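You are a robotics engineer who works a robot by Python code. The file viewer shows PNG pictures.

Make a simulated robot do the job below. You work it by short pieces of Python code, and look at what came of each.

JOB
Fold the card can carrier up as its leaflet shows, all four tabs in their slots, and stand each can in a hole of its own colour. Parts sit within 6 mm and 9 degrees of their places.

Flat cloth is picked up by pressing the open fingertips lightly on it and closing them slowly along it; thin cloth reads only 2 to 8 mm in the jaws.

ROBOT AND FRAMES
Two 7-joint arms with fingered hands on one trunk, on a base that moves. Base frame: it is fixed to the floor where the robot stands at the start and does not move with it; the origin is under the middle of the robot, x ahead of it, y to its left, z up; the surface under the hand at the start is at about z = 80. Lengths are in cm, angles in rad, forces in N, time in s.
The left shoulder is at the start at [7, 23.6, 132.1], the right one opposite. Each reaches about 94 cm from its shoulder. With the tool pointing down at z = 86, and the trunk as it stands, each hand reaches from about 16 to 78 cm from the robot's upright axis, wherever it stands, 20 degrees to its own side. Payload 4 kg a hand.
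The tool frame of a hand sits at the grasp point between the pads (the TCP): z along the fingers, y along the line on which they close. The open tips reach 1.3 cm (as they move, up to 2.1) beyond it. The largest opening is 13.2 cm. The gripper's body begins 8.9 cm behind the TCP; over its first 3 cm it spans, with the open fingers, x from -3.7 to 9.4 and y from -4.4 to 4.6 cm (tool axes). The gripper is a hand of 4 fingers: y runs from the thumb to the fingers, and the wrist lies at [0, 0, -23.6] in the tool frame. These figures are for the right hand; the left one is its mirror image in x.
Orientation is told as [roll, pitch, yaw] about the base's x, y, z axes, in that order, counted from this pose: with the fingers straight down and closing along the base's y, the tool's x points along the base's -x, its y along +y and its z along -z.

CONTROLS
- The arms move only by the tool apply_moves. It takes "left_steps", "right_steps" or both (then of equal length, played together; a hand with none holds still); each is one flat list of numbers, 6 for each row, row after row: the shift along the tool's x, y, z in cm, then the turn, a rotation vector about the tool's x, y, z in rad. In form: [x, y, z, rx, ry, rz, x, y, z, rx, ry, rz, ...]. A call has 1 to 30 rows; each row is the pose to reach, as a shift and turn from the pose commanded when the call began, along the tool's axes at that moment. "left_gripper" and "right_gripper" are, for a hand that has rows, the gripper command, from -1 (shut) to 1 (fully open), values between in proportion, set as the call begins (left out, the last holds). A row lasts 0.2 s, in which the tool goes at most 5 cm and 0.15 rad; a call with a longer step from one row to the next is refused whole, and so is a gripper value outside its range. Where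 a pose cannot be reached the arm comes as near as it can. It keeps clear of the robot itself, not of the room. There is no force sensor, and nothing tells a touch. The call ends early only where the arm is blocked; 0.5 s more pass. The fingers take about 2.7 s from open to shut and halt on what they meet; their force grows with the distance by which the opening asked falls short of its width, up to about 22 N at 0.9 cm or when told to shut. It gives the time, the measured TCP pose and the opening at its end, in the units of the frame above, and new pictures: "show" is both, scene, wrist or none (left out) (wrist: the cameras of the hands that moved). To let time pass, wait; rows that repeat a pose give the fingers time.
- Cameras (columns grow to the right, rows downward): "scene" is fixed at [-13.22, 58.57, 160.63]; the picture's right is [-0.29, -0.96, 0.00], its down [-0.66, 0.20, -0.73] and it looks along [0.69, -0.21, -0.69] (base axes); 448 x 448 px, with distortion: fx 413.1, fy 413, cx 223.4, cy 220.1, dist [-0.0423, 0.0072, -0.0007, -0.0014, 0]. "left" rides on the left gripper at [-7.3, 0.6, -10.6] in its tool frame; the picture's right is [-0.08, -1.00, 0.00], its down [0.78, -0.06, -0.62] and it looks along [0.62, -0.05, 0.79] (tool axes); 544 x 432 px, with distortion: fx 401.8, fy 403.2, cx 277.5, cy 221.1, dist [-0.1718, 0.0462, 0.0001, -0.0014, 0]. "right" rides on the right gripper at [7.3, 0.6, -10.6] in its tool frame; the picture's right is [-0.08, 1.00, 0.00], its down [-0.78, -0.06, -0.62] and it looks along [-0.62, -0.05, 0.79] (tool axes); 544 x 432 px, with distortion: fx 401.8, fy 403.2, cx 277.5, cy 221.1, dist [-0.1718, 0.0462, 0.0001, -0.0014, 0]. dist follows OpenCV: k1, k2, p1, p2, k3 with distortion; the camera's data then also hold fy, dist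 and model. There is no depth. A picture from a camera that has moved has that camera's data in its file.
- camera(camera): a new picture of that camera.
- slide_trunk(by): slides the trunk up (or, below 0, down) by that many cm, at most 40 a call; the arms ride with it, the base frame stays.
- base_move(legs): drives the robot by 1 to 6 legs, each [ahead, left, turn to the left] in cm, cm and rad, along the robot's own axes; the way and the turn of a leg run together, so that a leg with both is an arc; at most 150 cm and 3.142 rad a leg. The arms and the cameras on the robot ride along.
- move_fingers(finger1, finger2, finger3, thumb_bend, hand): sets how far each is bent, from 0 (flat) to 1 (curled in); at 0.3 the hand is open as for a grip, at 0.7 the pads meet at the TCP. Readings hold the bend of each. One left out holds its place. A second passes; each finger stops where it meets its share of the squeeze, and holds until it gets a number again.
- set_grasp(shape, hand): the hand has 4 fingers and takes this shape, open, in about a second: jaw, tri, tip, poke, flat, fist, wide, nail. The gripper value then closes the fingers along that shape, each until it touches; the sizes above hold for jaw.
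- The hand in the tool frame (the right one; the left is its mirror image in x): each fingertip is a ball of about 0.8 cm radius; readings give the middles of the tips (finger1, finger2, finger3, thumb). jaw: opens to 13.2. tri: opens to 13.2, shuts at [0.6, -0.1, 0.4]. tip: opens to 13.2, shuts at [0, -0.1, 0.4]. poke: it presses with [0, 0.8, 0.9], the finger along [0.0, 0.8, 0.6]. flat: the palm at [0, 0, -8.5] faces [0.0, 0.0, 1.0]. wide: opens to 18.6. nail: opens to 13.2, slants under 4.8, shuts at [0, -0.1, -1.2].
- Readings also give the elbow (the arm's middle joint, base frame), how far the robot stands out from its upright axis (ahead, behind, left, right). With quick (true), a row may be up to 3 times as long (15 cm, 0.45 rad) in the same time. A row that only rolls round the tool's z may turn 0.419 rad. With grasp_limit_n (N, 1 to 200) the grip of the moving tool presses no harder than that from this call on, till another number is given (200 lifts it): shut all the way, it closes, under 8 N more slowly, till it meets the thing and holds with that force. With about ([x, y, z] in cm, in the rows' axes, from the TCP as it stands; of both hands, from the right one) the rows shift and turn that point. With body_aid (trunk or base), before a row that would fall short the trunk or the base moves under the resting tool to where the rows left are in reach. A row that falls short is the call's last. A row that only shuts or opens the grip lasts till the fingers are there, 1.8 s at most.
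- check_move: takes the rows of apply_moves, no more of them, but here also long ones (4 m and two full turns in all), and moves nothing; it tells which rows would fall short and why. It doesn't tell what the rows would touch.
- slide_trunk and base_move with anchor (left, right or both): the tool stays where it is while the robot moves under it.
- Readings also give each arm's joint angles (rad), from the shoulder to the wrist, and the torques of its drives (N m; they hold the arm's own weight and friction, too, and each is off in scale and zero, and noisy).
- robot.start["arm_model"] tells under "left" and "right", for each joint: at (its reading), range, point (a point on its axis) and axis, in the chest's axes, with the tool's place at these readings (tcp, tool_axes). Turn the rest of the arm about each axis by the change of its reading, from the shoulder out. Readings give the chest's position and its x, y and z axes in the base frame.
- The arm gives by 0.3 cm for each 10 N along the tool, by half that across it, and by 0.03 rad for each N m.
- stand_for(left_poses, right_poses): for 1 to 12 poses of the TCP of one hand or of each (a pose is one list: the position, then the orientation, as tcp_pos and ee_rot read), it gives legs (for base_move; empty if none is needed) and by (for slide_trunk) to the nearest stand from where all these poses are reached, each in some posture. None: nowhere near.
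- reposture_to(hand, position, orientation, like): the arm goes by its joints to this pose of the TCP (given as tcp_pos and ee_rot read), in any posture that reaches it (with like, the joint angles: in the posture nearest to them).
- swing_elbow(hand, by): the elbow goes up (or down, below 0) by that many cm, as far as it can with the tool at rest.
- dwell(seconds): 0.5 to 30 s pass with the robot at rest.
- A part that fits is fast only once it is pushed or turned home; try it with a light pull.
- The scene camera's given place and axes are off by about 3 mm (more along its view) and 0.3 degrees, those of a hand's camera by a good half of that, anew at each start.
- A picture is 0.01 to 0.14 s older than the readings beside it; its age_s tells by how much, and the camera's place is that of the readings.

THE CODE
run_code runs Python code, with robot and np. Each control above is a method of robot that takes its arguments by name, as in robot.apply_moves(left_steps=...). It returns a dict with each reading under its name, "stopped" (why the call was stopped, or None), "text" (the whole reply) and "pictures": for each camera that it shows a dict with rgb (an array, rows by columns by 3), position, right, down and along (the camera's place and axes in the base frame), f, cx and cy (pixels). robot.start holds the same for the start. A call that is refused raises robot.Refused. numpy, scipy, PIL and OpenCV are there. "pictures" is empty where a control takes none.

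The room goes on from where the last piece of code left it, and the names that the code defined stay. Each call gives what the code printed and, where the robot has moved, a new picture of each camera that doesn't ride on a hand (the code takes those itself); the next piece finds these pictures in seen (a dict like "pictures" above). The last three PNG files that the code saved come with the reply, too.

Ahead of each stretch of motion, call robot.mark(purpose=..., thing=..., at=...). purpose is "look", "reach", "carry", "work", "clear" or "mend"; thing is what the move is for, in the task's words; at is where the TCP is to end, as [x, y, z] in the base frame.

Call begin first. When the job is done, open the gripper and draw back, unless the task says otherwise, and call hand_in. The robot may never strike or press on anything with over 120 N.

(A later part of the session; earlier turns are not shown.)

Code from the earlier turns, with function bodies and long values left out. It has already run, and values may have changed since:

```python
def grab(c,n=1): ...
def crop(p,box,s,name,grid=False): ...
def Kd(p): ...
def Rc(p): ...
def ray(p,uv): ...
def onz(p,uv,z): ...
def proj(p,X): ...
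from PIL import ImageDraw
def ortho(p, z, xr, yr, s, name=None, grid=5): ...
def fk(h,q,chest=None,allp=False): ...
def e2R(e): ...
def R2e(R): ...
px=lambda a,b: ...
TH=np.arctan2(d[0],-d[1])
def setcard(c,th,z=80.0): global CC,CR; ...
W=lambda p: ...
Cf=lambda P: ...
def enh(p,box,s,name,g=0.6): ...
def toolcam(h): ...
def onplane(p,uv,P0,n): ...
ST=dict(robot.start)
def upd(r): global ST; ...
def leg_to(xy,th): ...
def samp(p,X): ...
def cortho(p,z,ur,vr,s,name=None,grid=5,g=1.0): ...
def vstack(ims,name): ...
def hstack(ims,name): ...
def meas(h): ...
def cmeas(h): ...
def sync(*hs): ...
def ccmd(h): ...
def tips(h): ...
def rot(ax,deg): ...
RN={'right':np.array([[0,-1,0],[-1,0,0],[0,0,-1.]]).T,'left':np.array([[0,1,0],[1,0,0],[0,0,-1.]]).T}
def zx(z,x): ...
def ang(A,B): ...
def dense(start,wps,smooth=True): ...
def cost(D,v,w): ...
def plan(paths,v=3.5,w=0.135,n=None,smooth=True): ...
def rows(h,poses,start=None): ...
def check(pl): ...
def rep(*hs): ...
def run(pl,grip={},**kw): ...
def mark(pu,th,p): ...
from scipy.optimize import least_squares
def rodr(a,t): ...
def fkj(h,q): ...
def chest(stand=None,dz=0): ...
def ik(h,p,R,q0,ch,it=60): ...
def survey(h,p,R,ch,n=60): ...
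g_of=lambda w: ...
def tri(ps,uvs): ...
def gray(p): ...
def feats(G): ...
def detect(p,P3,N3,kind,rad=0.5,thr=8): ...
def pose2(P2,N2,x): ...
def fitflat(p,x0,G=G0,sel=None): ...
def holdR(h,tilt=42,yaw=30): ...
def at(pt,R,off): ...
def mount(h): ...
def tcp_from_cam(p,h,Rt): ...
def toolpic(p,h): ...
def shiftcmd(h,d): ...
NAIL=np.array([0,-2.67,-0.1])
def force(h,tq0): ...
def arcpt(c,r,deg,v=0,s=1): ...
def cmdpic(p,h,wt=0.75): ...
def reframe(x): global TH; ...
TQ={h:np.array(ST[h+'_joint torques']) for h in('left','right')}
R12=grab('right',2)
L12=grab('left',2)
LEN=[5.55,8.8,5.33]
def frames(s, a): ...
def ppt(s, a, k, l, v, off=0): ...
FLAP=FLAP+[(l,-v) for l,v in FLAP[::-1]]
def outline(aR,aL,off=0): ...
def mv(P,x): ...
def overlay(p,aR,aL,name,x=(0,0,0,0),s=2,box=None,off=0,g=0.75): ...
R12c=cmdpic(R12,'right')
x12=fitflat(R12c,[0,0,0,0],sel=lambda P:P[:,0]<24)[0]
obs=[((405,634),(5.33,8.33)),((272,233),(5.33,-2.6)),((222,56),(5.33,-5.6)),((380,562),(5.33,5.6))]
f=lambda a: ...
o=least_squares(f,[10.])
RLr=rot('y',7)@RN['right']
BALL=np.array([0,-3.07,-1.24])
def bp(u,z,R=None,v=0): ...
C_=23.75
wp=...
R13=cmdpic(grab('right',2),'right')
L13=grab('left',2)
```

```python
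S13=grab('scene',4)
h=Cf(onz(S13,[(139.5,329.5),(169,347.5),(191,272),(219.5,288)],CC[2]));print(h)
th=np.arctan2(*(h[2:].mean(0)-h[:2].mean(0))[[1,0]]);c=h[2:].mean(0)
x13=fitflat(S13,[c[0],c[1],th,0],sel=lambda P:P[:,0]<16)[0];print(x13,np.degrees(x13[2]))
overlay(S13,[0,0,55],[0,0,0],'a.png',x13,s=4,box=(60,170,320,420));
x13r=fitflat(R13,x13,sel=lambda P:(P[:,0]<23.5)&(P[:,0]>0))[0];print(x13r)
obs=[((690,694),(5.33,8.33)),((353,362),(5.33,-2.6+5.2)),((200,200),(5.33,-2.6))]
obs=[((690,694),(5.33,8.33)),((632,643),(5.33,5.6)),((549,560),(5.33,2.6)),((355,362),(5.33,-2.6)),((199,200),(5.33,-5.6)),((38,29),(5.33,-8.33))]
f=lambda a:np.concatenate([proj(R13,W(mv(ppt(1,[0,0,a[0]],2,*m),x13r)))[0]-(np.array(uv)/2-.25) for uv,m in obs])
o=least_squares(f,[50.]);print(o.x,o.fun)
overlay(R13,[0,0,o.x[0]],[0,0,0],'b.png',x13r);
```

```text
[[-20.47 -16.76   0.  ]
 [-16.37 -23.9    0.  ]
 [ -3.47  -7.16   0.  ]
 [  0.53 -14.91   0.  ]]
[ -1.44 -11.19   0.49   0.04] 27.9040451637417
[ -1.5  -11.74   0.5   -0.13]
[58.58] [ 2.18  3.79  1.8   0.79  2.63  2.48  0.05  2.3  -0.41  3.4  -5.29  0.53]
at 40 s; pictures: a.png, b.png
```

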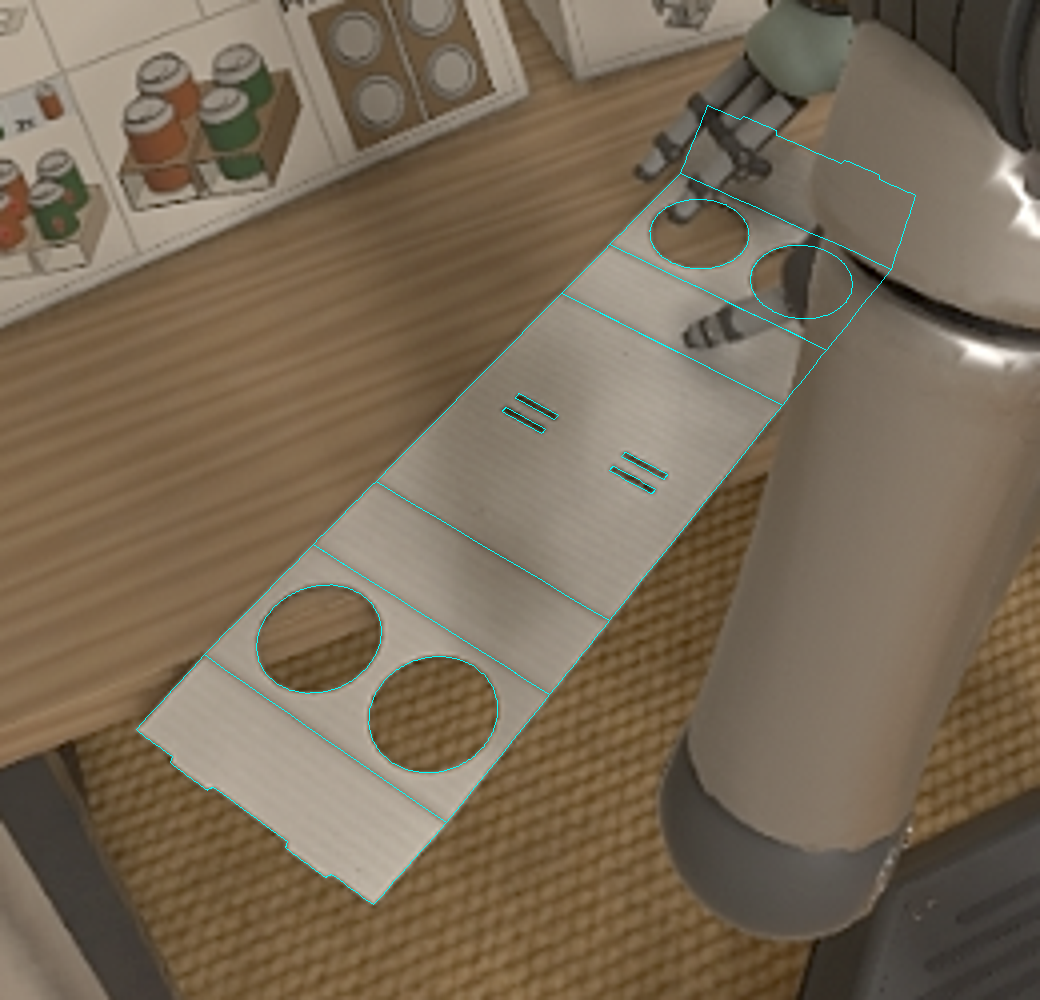

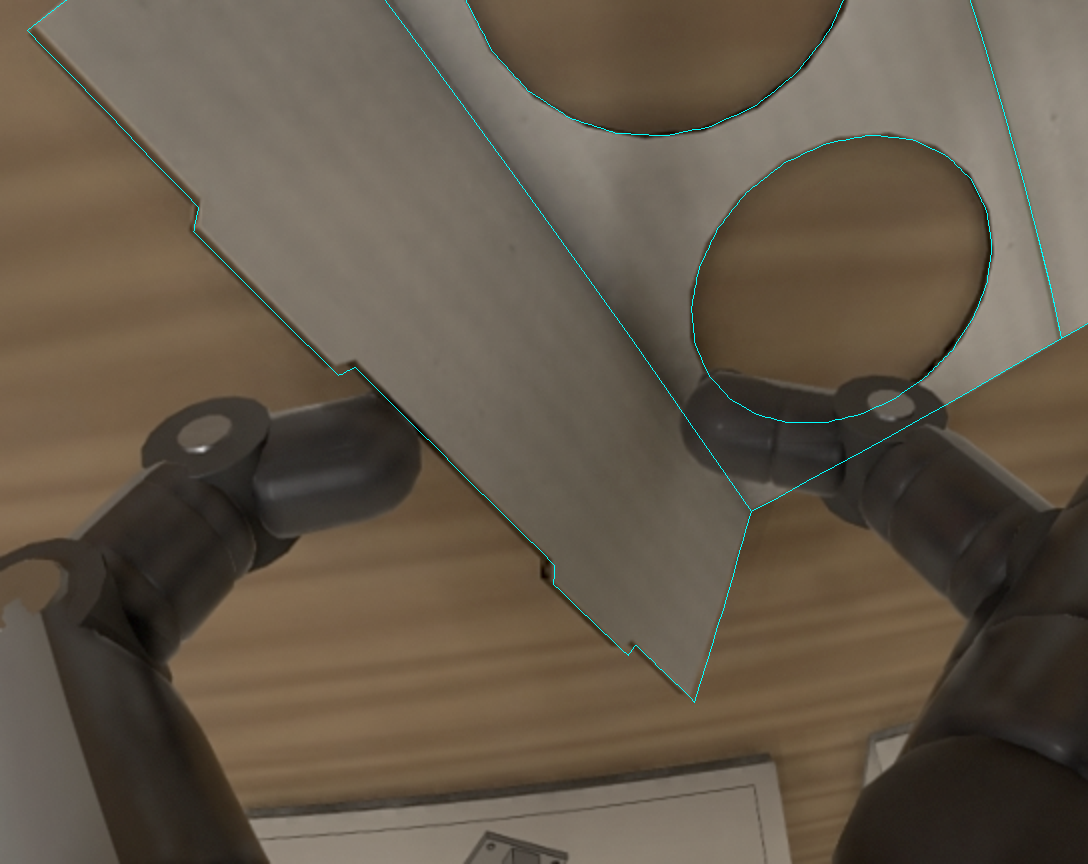

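```python
T0=(np.array([61.17,45.06,80.]),np.array([[np.sin(.1505),np.cos(.1505),0],[-np.cos(.1505),np.sin(.1505),0],[0,0,1]]))
Tf=lambda P:(np.array(P,float)-T0[0])@T0[1]
TW=lambda p:np.array(p,float)@T0[1].T+T0[0]
reframe([-1.4,-11.62,0.495,0])
p,R=ccmd('right');b=p+R@BALL;print(b,tips('left'))
Rm=rot('z',-14)@RLr
mark('mend','right end flap',bp(30.6,3.0,RLr)[0])
run(plan({'right':[(p+[0.9,-0.3,0.4],R),bp(30.0,4.6,Rm,b[1]-0.3),bp(30.9,3.0,RLr,-0.5)]},v=1.2))
R14=cmdpic(grab('right',2),'right');x14=fitflat(R14,[0,0,0,0],sel=lambda P:(P[:,0]<23.5)&(P[:,0]>0))[0];print(x14)
overlay(R14,[0,0,40],[0,0,0],'a.png',x14);
```

```text
[27.26 -1.51  4.45] [[15.52 -8.81  2.62]
 [21.75 -7.46  1.07]
 [17.23 -5.62  5.38]
 [10.66 -1.31  1.06]]
right tcp [27.71 -0.56  2.13] err [ 0.01 -0.06 -0.01] rerr [ 0.11 -0.12  0.03] elbow [ 46.23 -20.6   46.86] w 4.07 q [1.473, 0.016, -2.063, 1.332, -0.981, 0.099, 0.806]
   tips(tool) [[2.32, 10.23, -1.35], [0.04, 2.87, -1.09], [-2.33, 10.3, -1.3], [0.0, -3.01, -1.21]] tq [21.28, 0.94, 7.92, 0.83, 0.32, 0.23, 0.02]
[ 0.07  0.08 -0.    0.11]
at 42 s; pictures: scene, a.png
```

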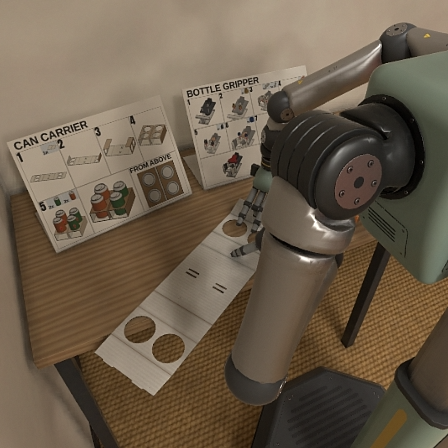

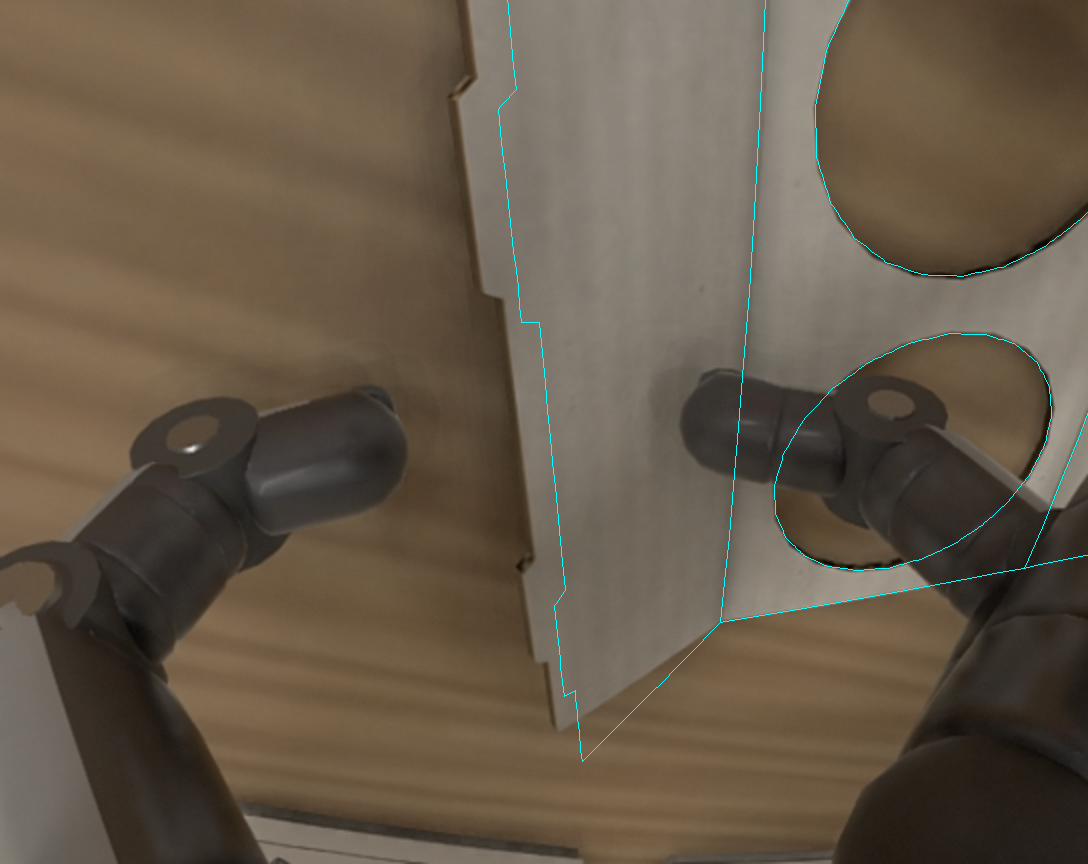

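```python
def fitang(p,x,obs,s,a0,free):
    a0=np.array(a0,float)
    def f(y):
        a=a0.copy();a[free]=y
        return np.concatenate([proj(p,W(mv(ppt(s,a,*m),x)))[0]-(np.array(uv)/2-.25) for uv,m in obs])
    o=least_squares(f,a0[free]);a0[free]=o.x;print('angles',a0,'res',o.fun);return a0
fitang(R14,x14,[((559,729),(2,5.33,8.33)),((503,299),(2,5.33,-2.6)),((475,79),(2,5.33,-5.6)),((549,661),(2,5.33,5.6))],1,[0,0,30],[2])
```

```text
angles [ 0.    0.   31.05] res [-1.37  4.39 -2.1   1.93 -2.19  0.54 -1.22  2.53]
at 42 s; pictures: none, as the robot has not moved
```

```python
reframe([0.07,0.08,0,0])
RL12=rot('y',12)@RN['right']
def facept(c,phi,l,s=1,v=0,off=1.1):
    a=np.radians(phi);return np.array([s*(c[0]+l*np.cos(a)+off*np.sin(a)),v,c[1]+l*np.sin(a)-off*np.cos(a)])
def pb(P,R): return (at(P,R,BALL),R)
mark('work','fold right end flap',pb(facept((23.75,0),118,3.6),RL12)[0])
TQ['right']=np.array(ST['right_joint torques'])
ph=np.linspace(31,118,12)
wp=[bp(30.0,1.75,RL12,-0.5)]+[pb(facept((23.75,0),f,4.75-0.8*np.radians(f-31),1,-0.5),RL12) for f in ph]
run(plan({'right':wp},v=0.9))
print('F',force('right',TQ['right']))
R15=cmdpic(grab('right',2),'right');L15=grab('left',2)
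x15=fitflat(R15,[0,0,0,0.1],sel=lambda P:(P[:,0]<21)&(P[:,0]>0))[0];print(x15)
overlay(R15,[0,0,118],[0,0,0],'a.png',(0,0,0,.1));enh(L15,(0,0,544,432),2,'b.png',0.7)
```

```text
right tcp [19.95 -0.58  3.15] err [ 0.15 -0.08  0.09] rerr [ 0.06 -0.48 -0.09] elbow [ 43.35 -19.49  46.5 ] w 4.14 q [1.449, -0.073, -2.018, 1.328, -0.962, 0.108, 0.892]
   tips(tool) [[2.32, 10.23, -1.35], [0.04, 2.87, -1.09], [-2.33, 10.3, -1.3], [-0.06, -3.11, -1.29]] tq [18.8, -2.31, 9.48, 2.06, 1.63, 0.8, 0.03]
F [ 6.16 -1.24  3.54]
[-0.1   0.2  -0.   -0.22]
at 45 s; pictures: scene, a.png, b.png
```

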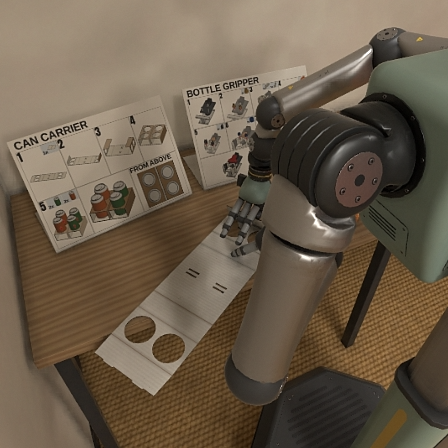

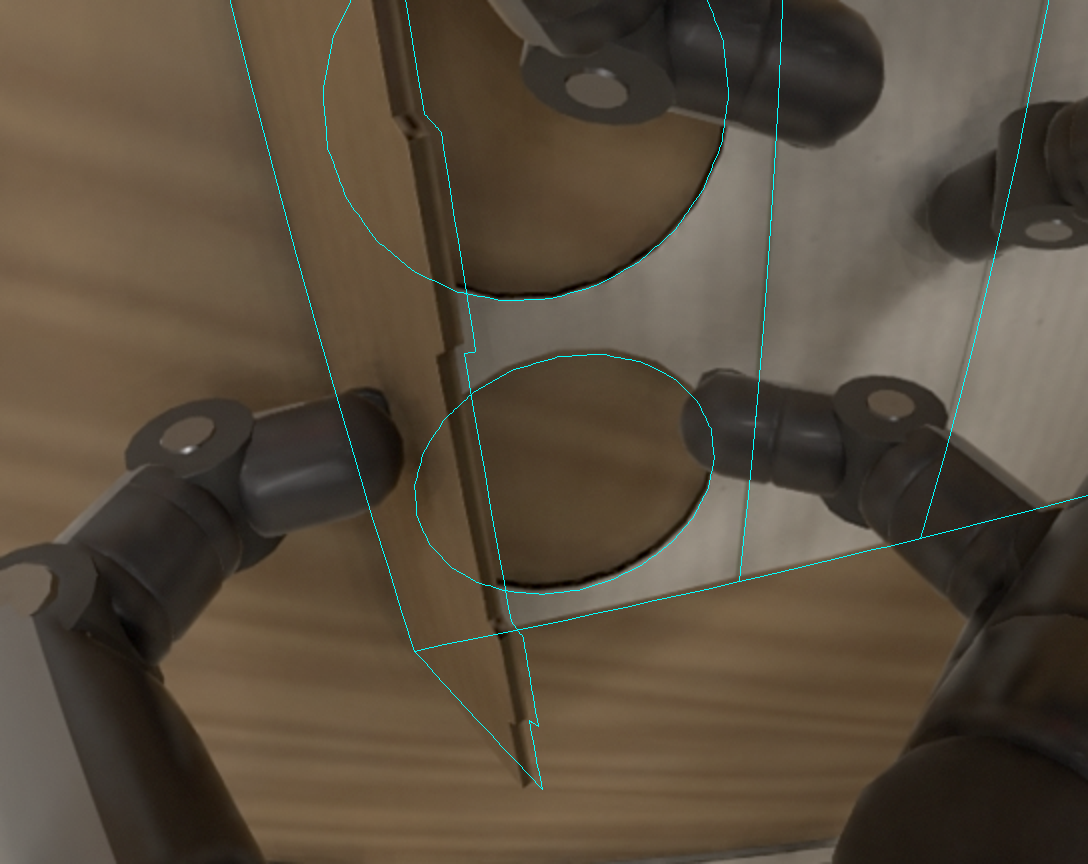

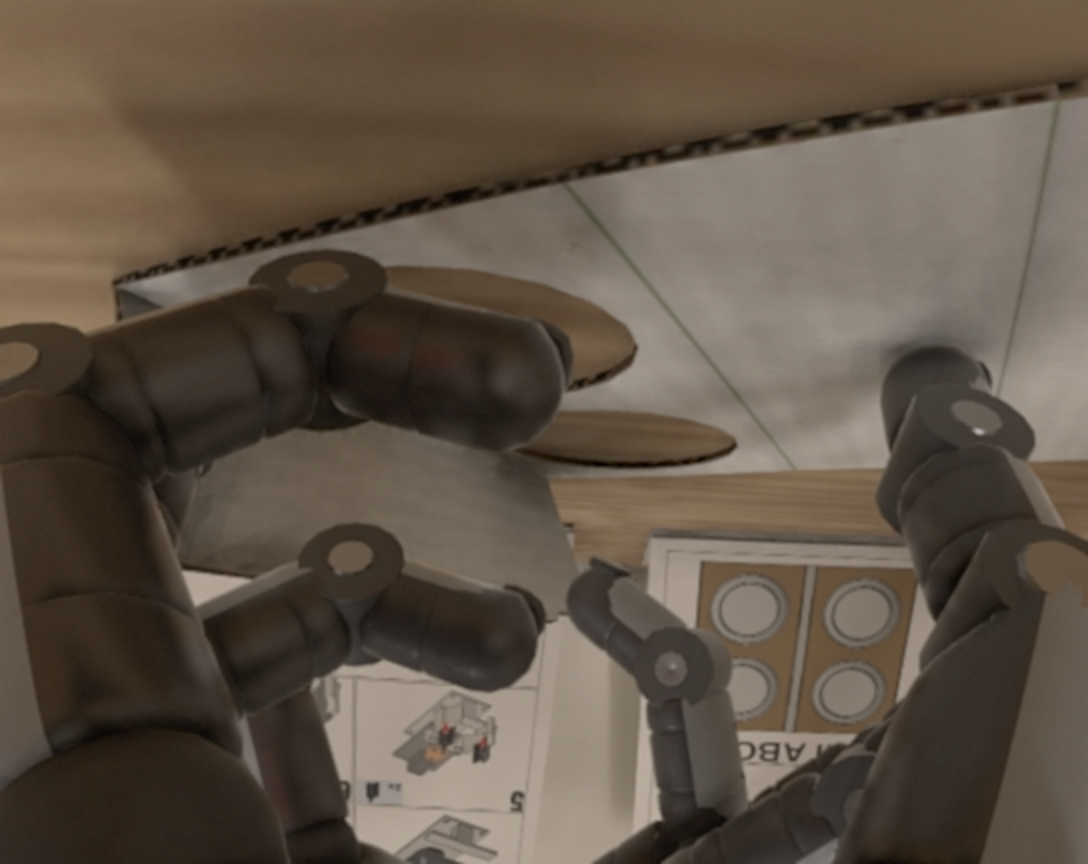

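```python
R15m=grab('right',2);x15=fitflat(R15m,[0,0,0,0.1],sel=lambda P:(P[:,0]<21)&(P[:,0]>0))[0];print(x15)
fitang(R15m,x15,[((533,783),(2,5.33,8.33)),((464,346),(2,5.33,-2.6)),((426,138),(2,5.33,-5.6))],1,[0,0,114],[2])
wp=[pb(facept((23.75,0),f,3.6,1,-0.5),RL12) for f in(108,95,80,65,55)]
mark('work','ease off right end flap',wp[-1][0])
run({'right':wp});print('F',force('right',TQ['right']))
R16=cmdpic(grab('right',2),'right');L16=grab('left',2)
overlay(R16,[0,0,85],[0,0,0],'a.png',(0,0,0,.1));enh(L16,(0,0,544,432),2,'b.png',0.7)
```

```text
[-0.08  0.11 -0.   -0.15]
angles [  0.     0.   116.57] res [ 2.83  0.04 -1.13  3.73 -1.45 -8.59]
right tcp [23.43 -0.58  1.83] err [-0.02 -0.08  0.09] rerr [-0.11 -0.25  0.03] elbow [ 45.09 -20.24  45.87] w 4.06 q [1.435, -0.014, -2.042, 1.314, -0.935, 0.122, 0.822]
   tips(tool) [[2.32, 10.23, -1.35], [0.04, 2.87, -1.09], [-2.33, 10.3, -1.3], [-0.05, -2.96, -1.28]] tq [21.0, 0.09, 8.04, 0.92, 0.51, 0.47, -0.05]
F [ 1.12 -0.34  0.62]
at 46 s; pictures: scene, a.png, b.png
```

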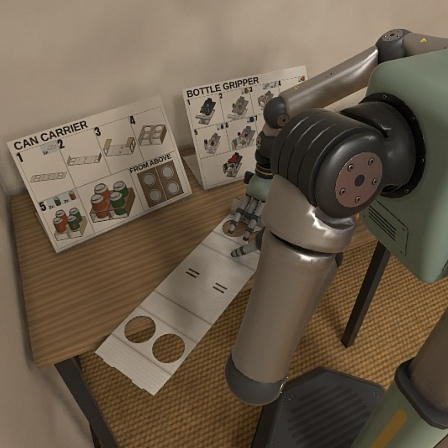

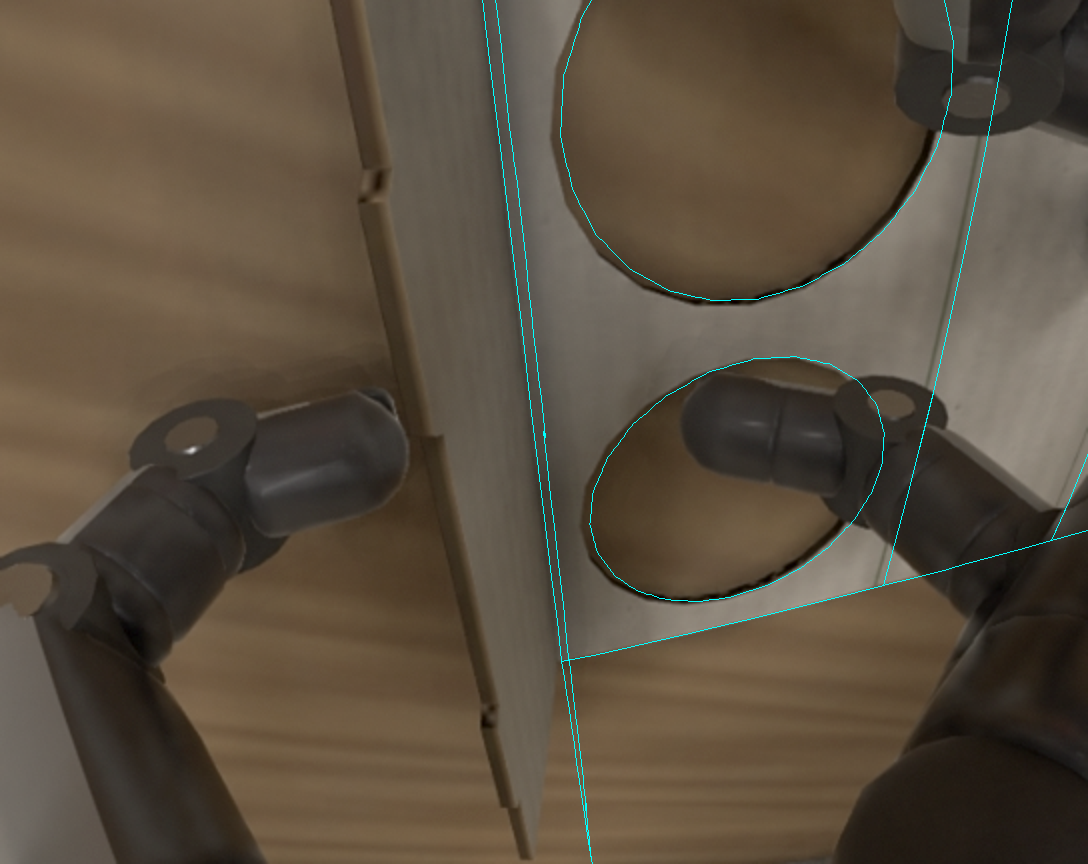

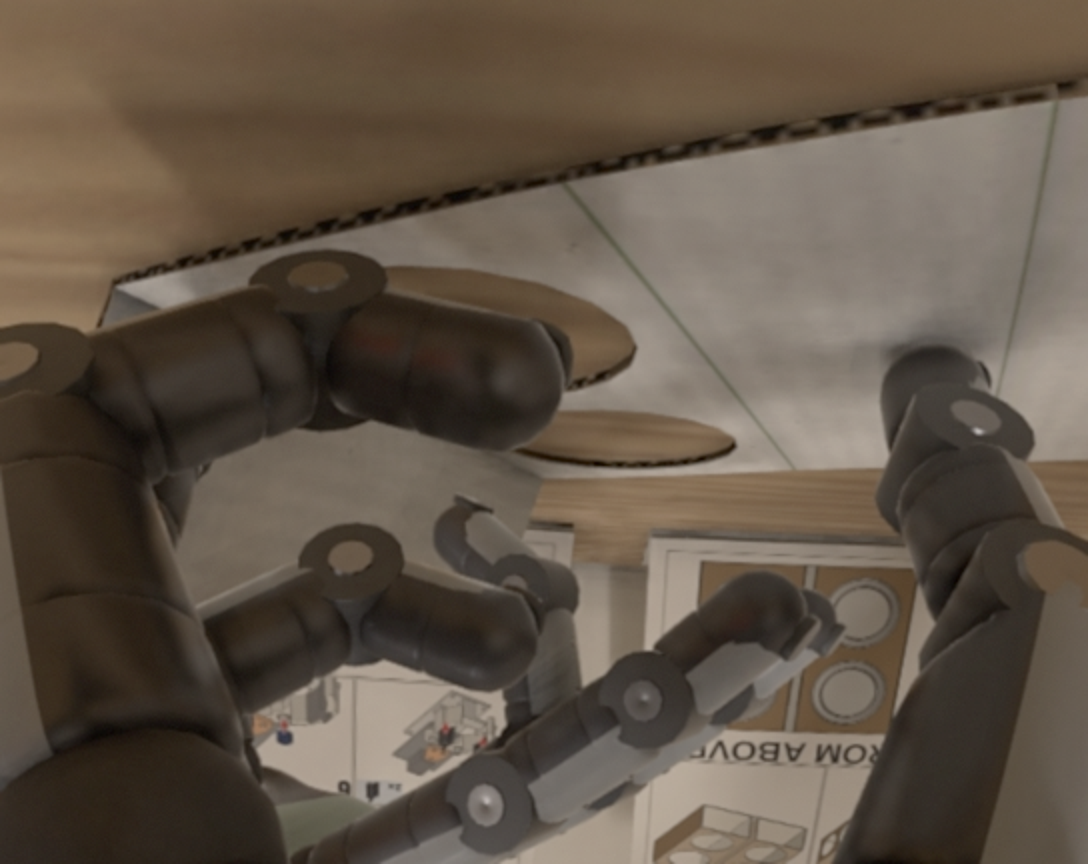

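```python
x16=fitflat(R16,[0,0,0,0.1],sel=lambda P:(P[:,0]<23)&(P[:,0]>0))[0];print(x16)
a=fitang(R16,x16,[((532,858),(2,5.33,8.33)),((519,809),(2,5.33,5.6)),((442,438),(2,5.33,-2.6+2.6*2-2.6*2)),],1,[0,0,70],[2])
overlay(R16,a,[0,0,0],'a.png',x16);
```

```text
[ 0.12  0.24 -0.   -0.03]
angles [ 0.    0.   74.16] res [ 0.59  3.62 -0.02 -3.17 -0.3   1.68]
at 46 s; pictures: a.png
```

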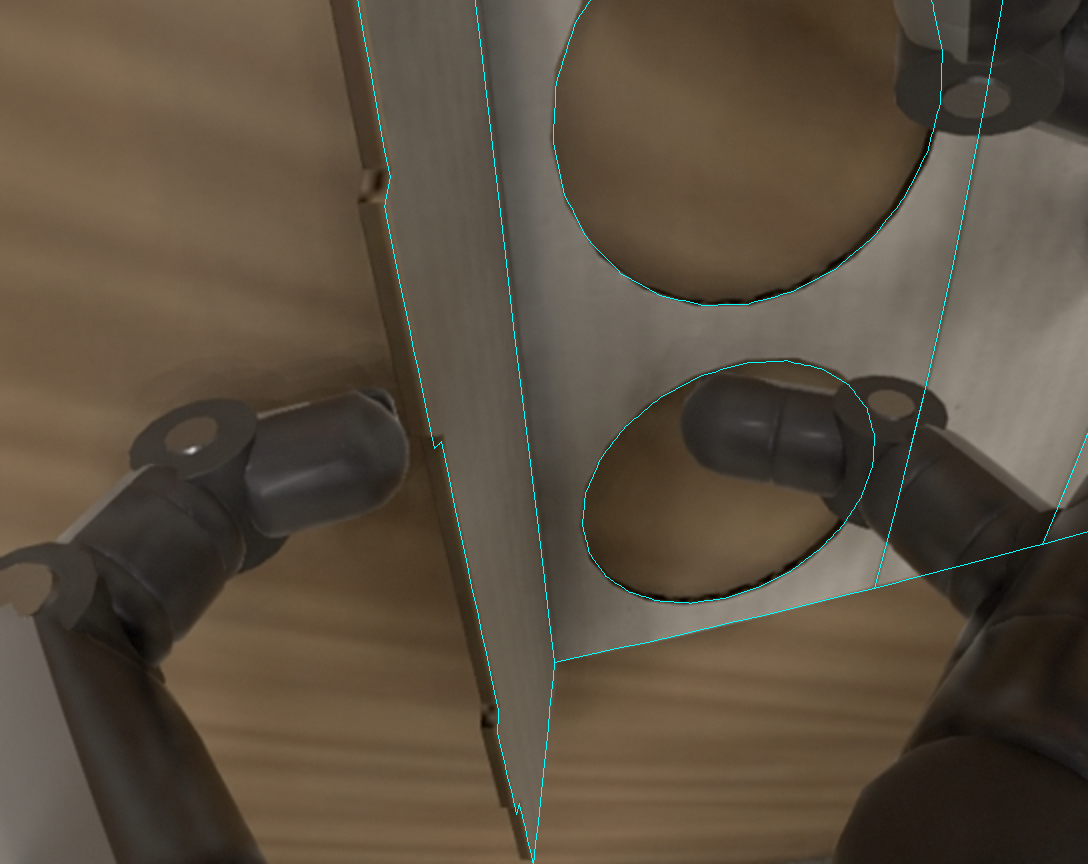

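```python
wp=[pb(facept((23.8,0),f,l,1,0,o_),RL12) for f,l,o_ in((72,4.2,1.15),(85,4.3,1.1),(98,4.25,1.1),(110,4.2,1.15),(120,4.2,1.2),(129,4.2,1.27),(135,4.2,1.3),(137,4.2,1.3))]
mark('work','over-bend right end flap',wp[-1][0])
run({'right':wp});print('F',force('right',TQ['right']))
R17=grab('right',1);L17=grab('left',1)
wp=[pb(facept((23.8,0),f,l,1,0,1.2),RL12) for f,l in((128,4.2),(112,4.2),(95,4.2),(80,4.2),(72,4.3))]
run({'right':wp});print('F',force('right',TQ['right']))
R18=cmdpic(grab('right',2),'right')
x17=fitflat(R17,[0,0,0,0.],sel=lambda P:(P[:,0]<19)&(P[:,0]>0))[0];print(x17)
x18=fitflat(R18,[0,0,0,0.],sel=lambda P:(P[:,0]<22)&(P[:,0]>0))[0];print(x18)
overlay(R17,[0,0,134],[0,0,0],'a.png',x17);overlay(R18,[0,0,88],[0,0,0],'b.png',x18);
```

```text
right tcp [18.52  0.16  3.3 ] err [0.17 0.16 0.06] rerr [-0.12 -0.31 -0.31] elbow [ 42.18 -19.02  46.26] w 4.14 q [1.435, -0.105, -1.995, 1.3, -0.983, 0.105, 0.894]
   tips(tool) [[2.32, 10.23, -1.35], [0.04, 2.87, -1.09], [-2.33, 10.3, -1.3], [0.07, -2.92, -1.3]] tq [18.0, -1.55, 8.8, 2.07, 1.67, 0.73, -0.06]
F [ 5.68 -1.11  5.5 ]
right tcp [22.92  0.1   3.05] err [-0.09  0.1  -0.09] rerr [ 0.06  0.03 -0.14] elbow [ 45.23 -20.3   46.77] w 4.01 q [1.454, -0.019, -2.023, 1.316, -0.951, 0.138, 0.829]
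   tips(tool) [[2.32, 10.23, -1.35], [0.04, 2.87, -1.09], [-2.33, 10.3, -1.3], [0.04, -3.03, -1.3]] tq [20.63, 0.74, 7.87, 0.84, 0.55, 0.38, -0.02]
F [ 0.68 -0.42  1.46]
[-0.82 -6.39  0.27  0.81]
[ 1.91  5.5  -0.34  0.13]
at 50 s; pictures: scene, a.png, b.png
```

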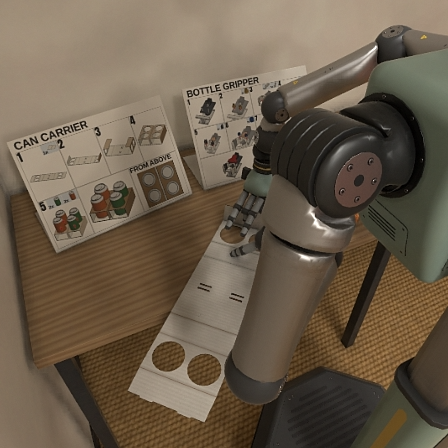

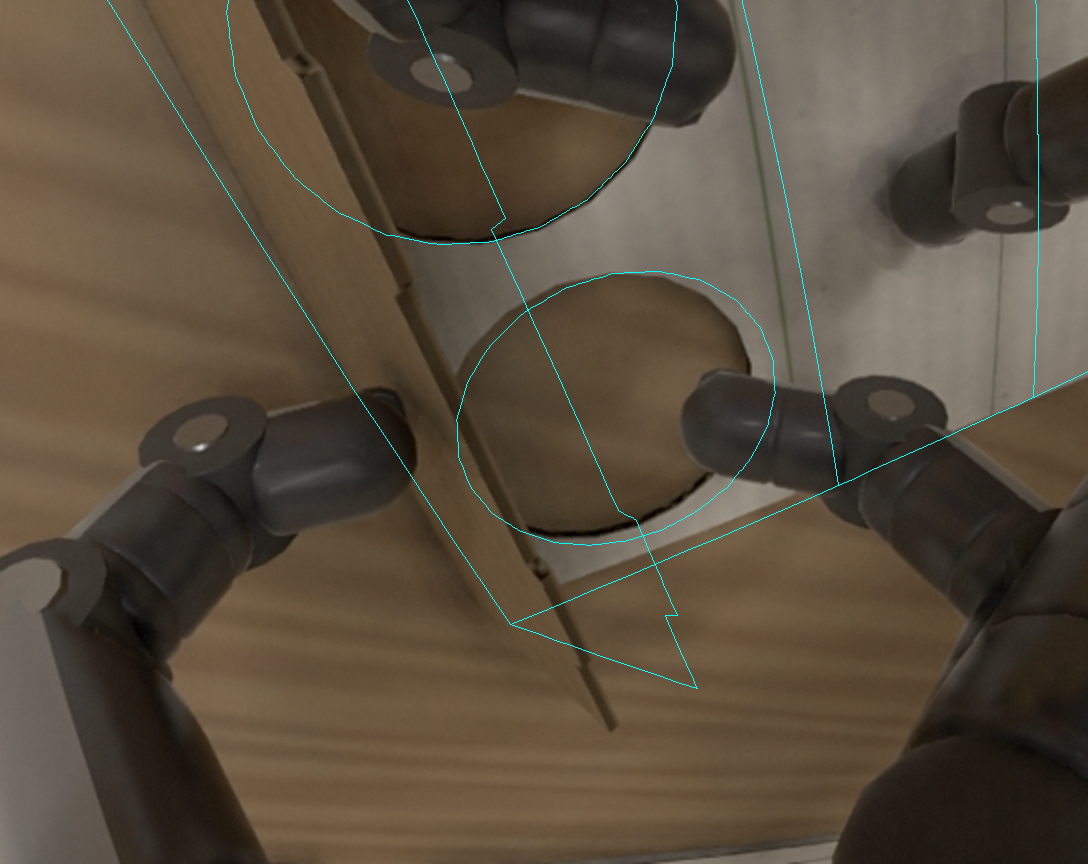

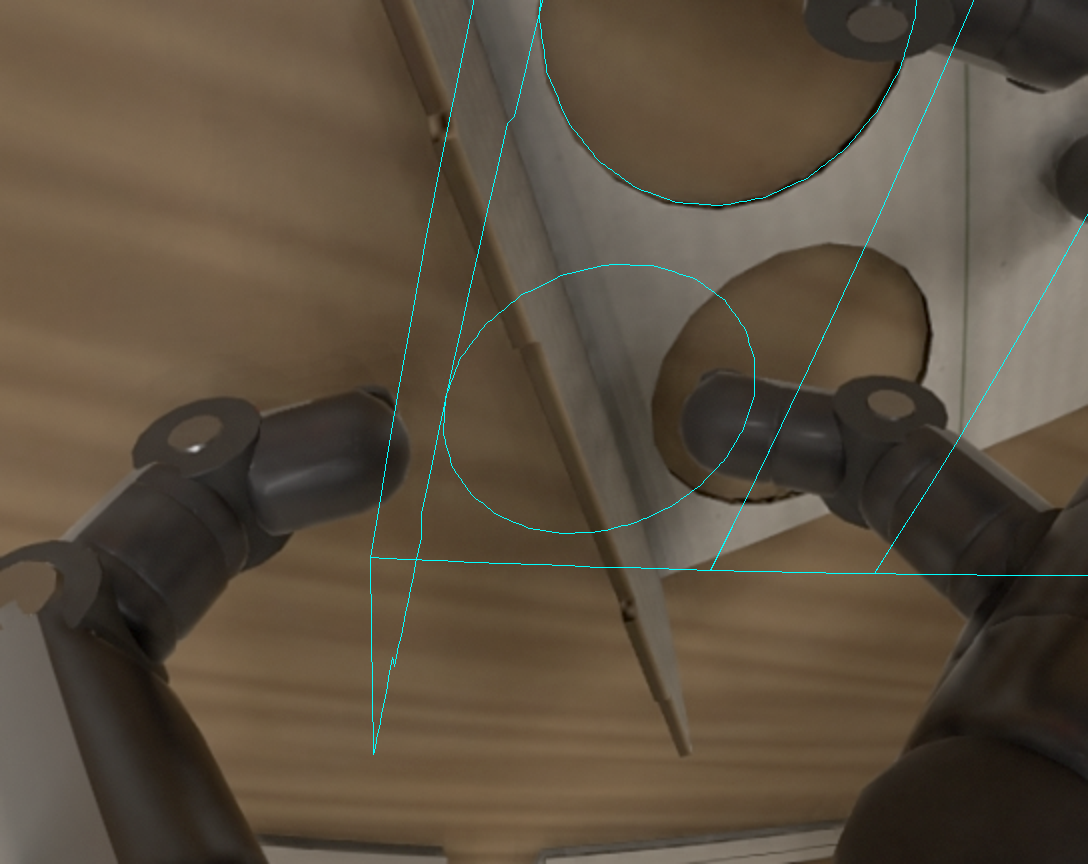

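```python
S18=grab('scene',4)
h=Cf(onz(S18,[(169,356),(205,369.5),(205,288),(236.5,297)],CC[2]))
th=np.arctan2(*(h[2:].mean(0)-h[:2].mean(0))[[1,0]]);c=h[2:].mean(0)
xs=fitflat(S18,[c[0],c[1],th,0],sel=lambda P:P[:,0]<16)[0];print(xs,np.degrees(xs[2]))
x18=fitflat(R18,xs+[0,-.3,0,0],sel=lambda P:(P[:,0]<22)&(P[:,0]>0))[0];print(x18)
a=fitang(R18,x18,[((692,751),(2,5.33,8.33)),((538,343),(2,5.33,-2.6)),((447,117),(2,5.33,-5.6))],1,[0,0,80],[2])
overlay(R18,a,[0,0,0],'b.png',x18)
x17=fitflat(R17,x18,sel=lambda P:(P[:,0]<19)&(P[:,0]>0))[0];print(x17)
a=fitang(R17,x17,[((619,726),(2,5.33,8.33)),((412,286),(2,5.33,-2.6)),((306,52),(2,5.33,-5.6))],1,[0,0,120],[2])
overlay(R17,a,[0,0,0],'a.png',x17)
print('centre in table frame',Tf(W([xs[0],xs[1],0])),np.degrees(TH+xs[2]-.1505))
rep('left');print(force('left',TQ['left']),TQ['left'],tips('left'),Tf(W(tips('left'))))
```

```text
[-0.93 -4.71  0.22  0.12] 12.35082720070579
[-1.03 -4.99  0.22  0.09]
angles [ 0.    0.   81.32] res [ 0.86  5.33 -0.01  3.18  0.45 -1.51]
[-1.17 -4.82  0.21 -0.07]
angles [  0.    0.  116.9] res [-0.01  1.25  0.87  1.17  0.48  0.14]
centre in table frame [  0.3  -17.2    0.12] 43.34693418652189
left tcp [16.17 -4.82  1.45] err [0.03 0.12 0.65] rerr [ 0.17 -0.61  0.17] elbow [-22.1  -26.02  18.9 ] w 7.4 q [-0.223, 0.384, -0.934, 2.129, 1.147, -0.986, -1.71]
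   tips(tool) [[-2.29, 1.15, -3.31], [0.01, 6.12, 0.6], [2.27, 1.13, -3.22], [-0.04, -6.6, 0.58]] tq [-1.91, 0.9, -1.05, 1.35, -0.72, -1.69, 0.1]
[-6.07 -2.46 21.2 ] [ 2.5   0.6   0.89  8.54 -0.18  0.66  0.04] [[15.31 -8.75  2.63]
 [21.72 -7.44  1.03]
 [17.02 -5.55  5.39]
 [10.54 -1.36  0.92]] [[ 16.31 -12.29   2.75]
 [ 21.12  -7.87   1.15]
 [ 16.12  -8.67   5.51]
 [  8.41  -8.41   1.04]]
at 50 s; pictures: b.png, a.png
```

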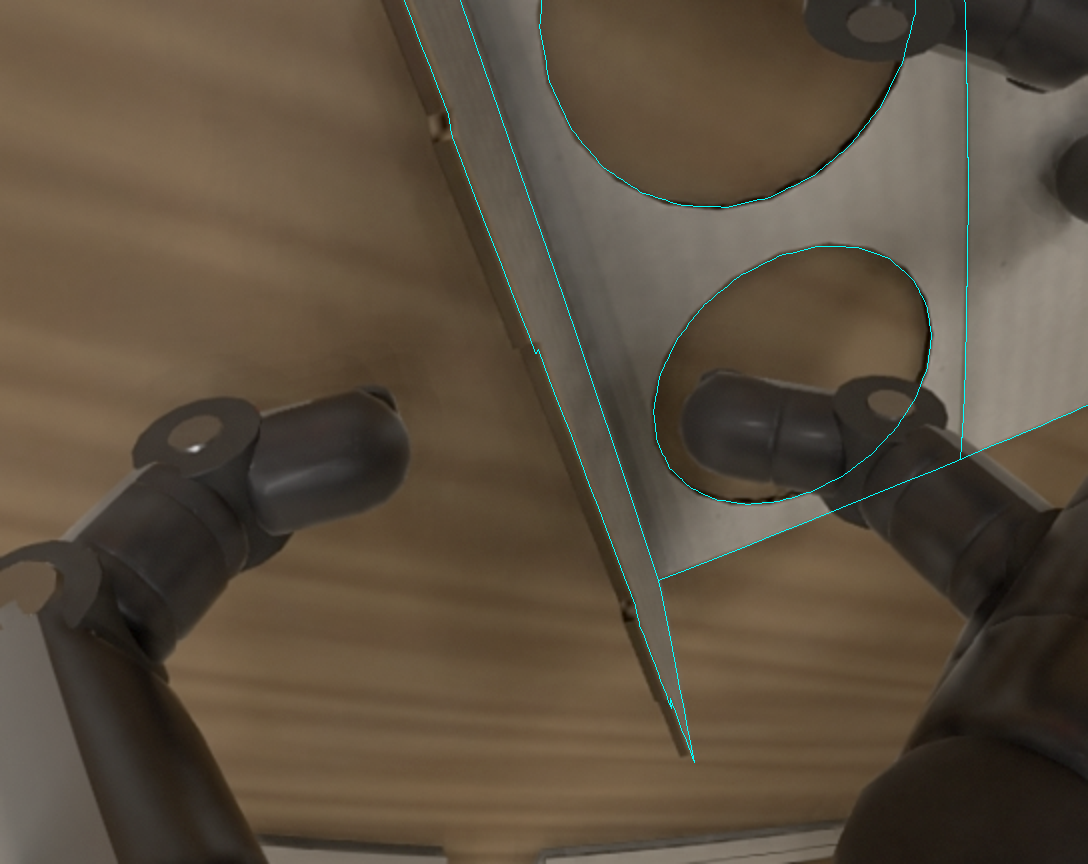

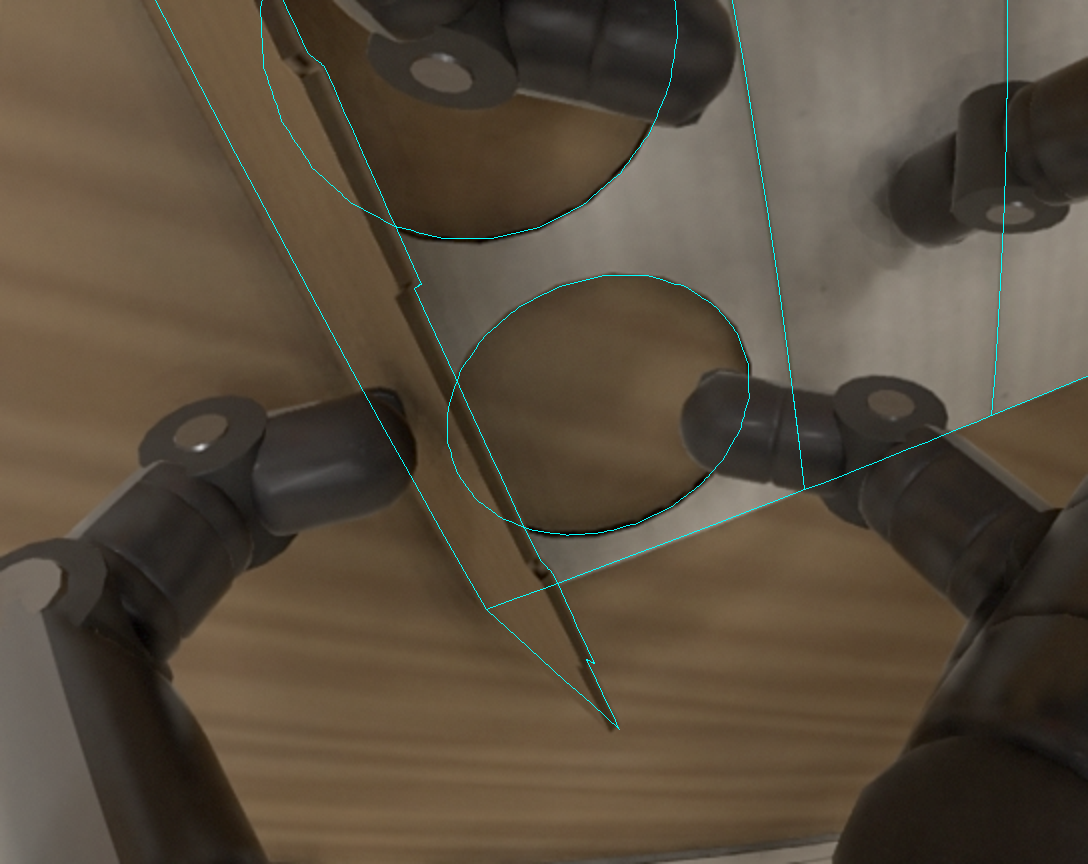

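```python
reframe([-1.0,-4.9,0.218,0])
def T2C(p): return Cf(TW(p))
RTC=lambda R: CR.T@T0[1]@R
pl0,Rl0=ccmd('left');F2=np.array([0,6.05,0.6]);piv=pl0+Rl0@F2
piv1=T2C([25.65,-10.4,0]);piv1[2]=piv[2]
thc=np.degrees(TH-.1505);print(piv,piv1,thc)
def turnpose(f): R=rot('z',-thc*f)@Rl0;return (piv+(piv1-piv)*f**2-R@F2,R)
pr,Rr_=ccmd('right')
mark('mend','card can carrier',turnpose(1)[0])
run(plan({'right':[(pr+[0.3,0,4.5],Rr_)]},v=2))
Rr2=RTC(RL12)
pl=plan({'left':[turnpose(f) for f in np.linspace(0.1,0.5,5)],'right':[(T2C([25.5,-2,10]),rot('z',20)@Rr2)]},w=0.06)
check(pl);run(pl)
S19=grab('scene',2);R19=cmdpic(grab('right',2),'right');enh(R19,(0,0,544,432),2,'a.png')
```

```text
[21.5  -7.47  0.33] [ 23.18 -12.34   0.33] 43.48658691966805
right tcp [24.92 -0.46  7.56] err [ 0.12 -0.05 -0.08] rerr [ 0.17 -0.01 -0.14] elbow [ 42.65 -25.51  49.29] w 4.01 q [1.527, 0.021, -1.963, 1.403, -1.016, 0.157, 0.867]
   tips(tool) [[2.32, 10.23, -1.35], [0.04, 2.87, -1.09], [-2.33, 10.3, -1.3], [0.04, -3.03, -1.3]] tq [21.32, 1.88, 8.39, 0.37, 0.33, 0.5, -0.07]
every row is in reach
left fingertips at the last pose, as now bent (base frame): [[52.9, 27.4, 82.1], [56.0, 21.7, 80.4], [56.4, 26.7, 84.9], [58.5, 34.1, 80.4]]
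right fingertips at the last pose, as now bent (base frame): [[56.2, 27.1, 93.4], [61.8, 21.8, 91.6], [60.3, 29.3, 93.4], [64.5, 16.8, 90.5]]
left tcp [19.01 -3.19  1.58] err [0.16 0.27 0.78] rerr [-0.06 -0.86  0.76] elbow [-29.92 -11.56  22.4 ] w 7.28 q [-0.262, 0.585, -0.667, 2.168, 0.152, -0.99, -1.141]
   tips(tool) [[-2.29, 1.15, -3.31], [0.0, 5.57, 0.55], [2.27, 1.13, -3.22], [-0.01, -6.53, 0.5]] tq [-2.28, 3.54, -1.45, 2.8, -1.35, -0.91, -0.23]
right tcp [28.71 -6.1   9.79] err [-0.13  0.05 -0.09] rerr [ 0.03 -0.23 -0.15] elbow [ 48.37 -31.5   50.81] w 4.01 q [1.559, 0.255, -1.925, 1.689, -1.035, 0.042, 1.075]
   tips(tool) [[2.32, 10.23, -1.35], [0.04, 2.87, -1.09], [-2.33, 10.3, -1.3], [0.04, -3.03, -1.3]] tq [20.72, 0.89, 8.59, 0.87, 0.35, 0.44, -0.08]
at 53 s; pictures: scene, a.png
```

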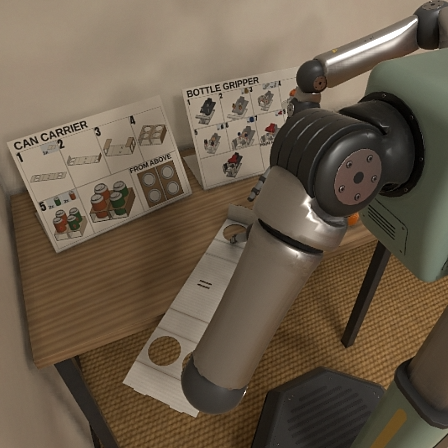

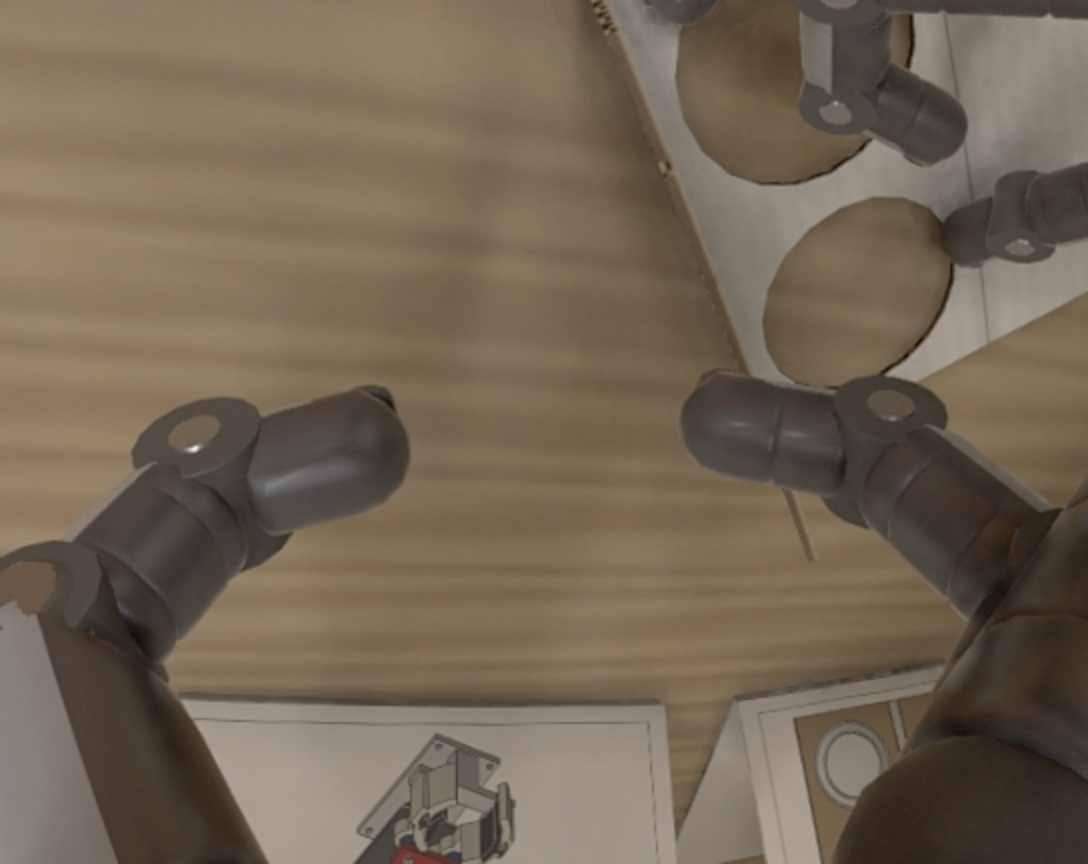

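```python
xs=fitflat(S19,[0,0.8,-0.03,0],sel=lambda P:P[:,0]<16)[0];print(xs)
x19=fitflat(R19,xs+[0,-.3,0,0],sel=lambda P:(P[:,0]<22)&(P[:,0]>0))[0];print(x19)
overlay(R19,[0,0,81],[0,0,0],'a.png',x19,s=4,box=(270,0,544,300))
overlay(S19,[0,0,81],[0,0,0],'b.png',xs,s=4,box=(100,180,300,430))
def inv(P,x):
    c,s=np.cos(x[2]),np.sin(x[2]);return (np.array(P)-[x[0],x[1],x[3]])@np.array([[c,-s,0],[s,c,0],[0,0,1]])
print(inv(tips('left'),x19),Tf(W([xs[0],xs[1],0])))
L19=grab('left',2);enh(L19,(0,0,544,432),2,'c.png',0.7)
```

```text
[ 0.7   0.58 -0.05  0.1 ]
[ 0.68  0.28 -0.05 -0.  ]
[[15.73 -5.5   2.74]
 [21.6  -7.19  1.2 ]
 [18.83 -3.63  5.52]
 [15.44  3.22  1.14]] [  0.45 -16.49   0.12]
at 53 s; pictures: a.png, b.png, c.png
```

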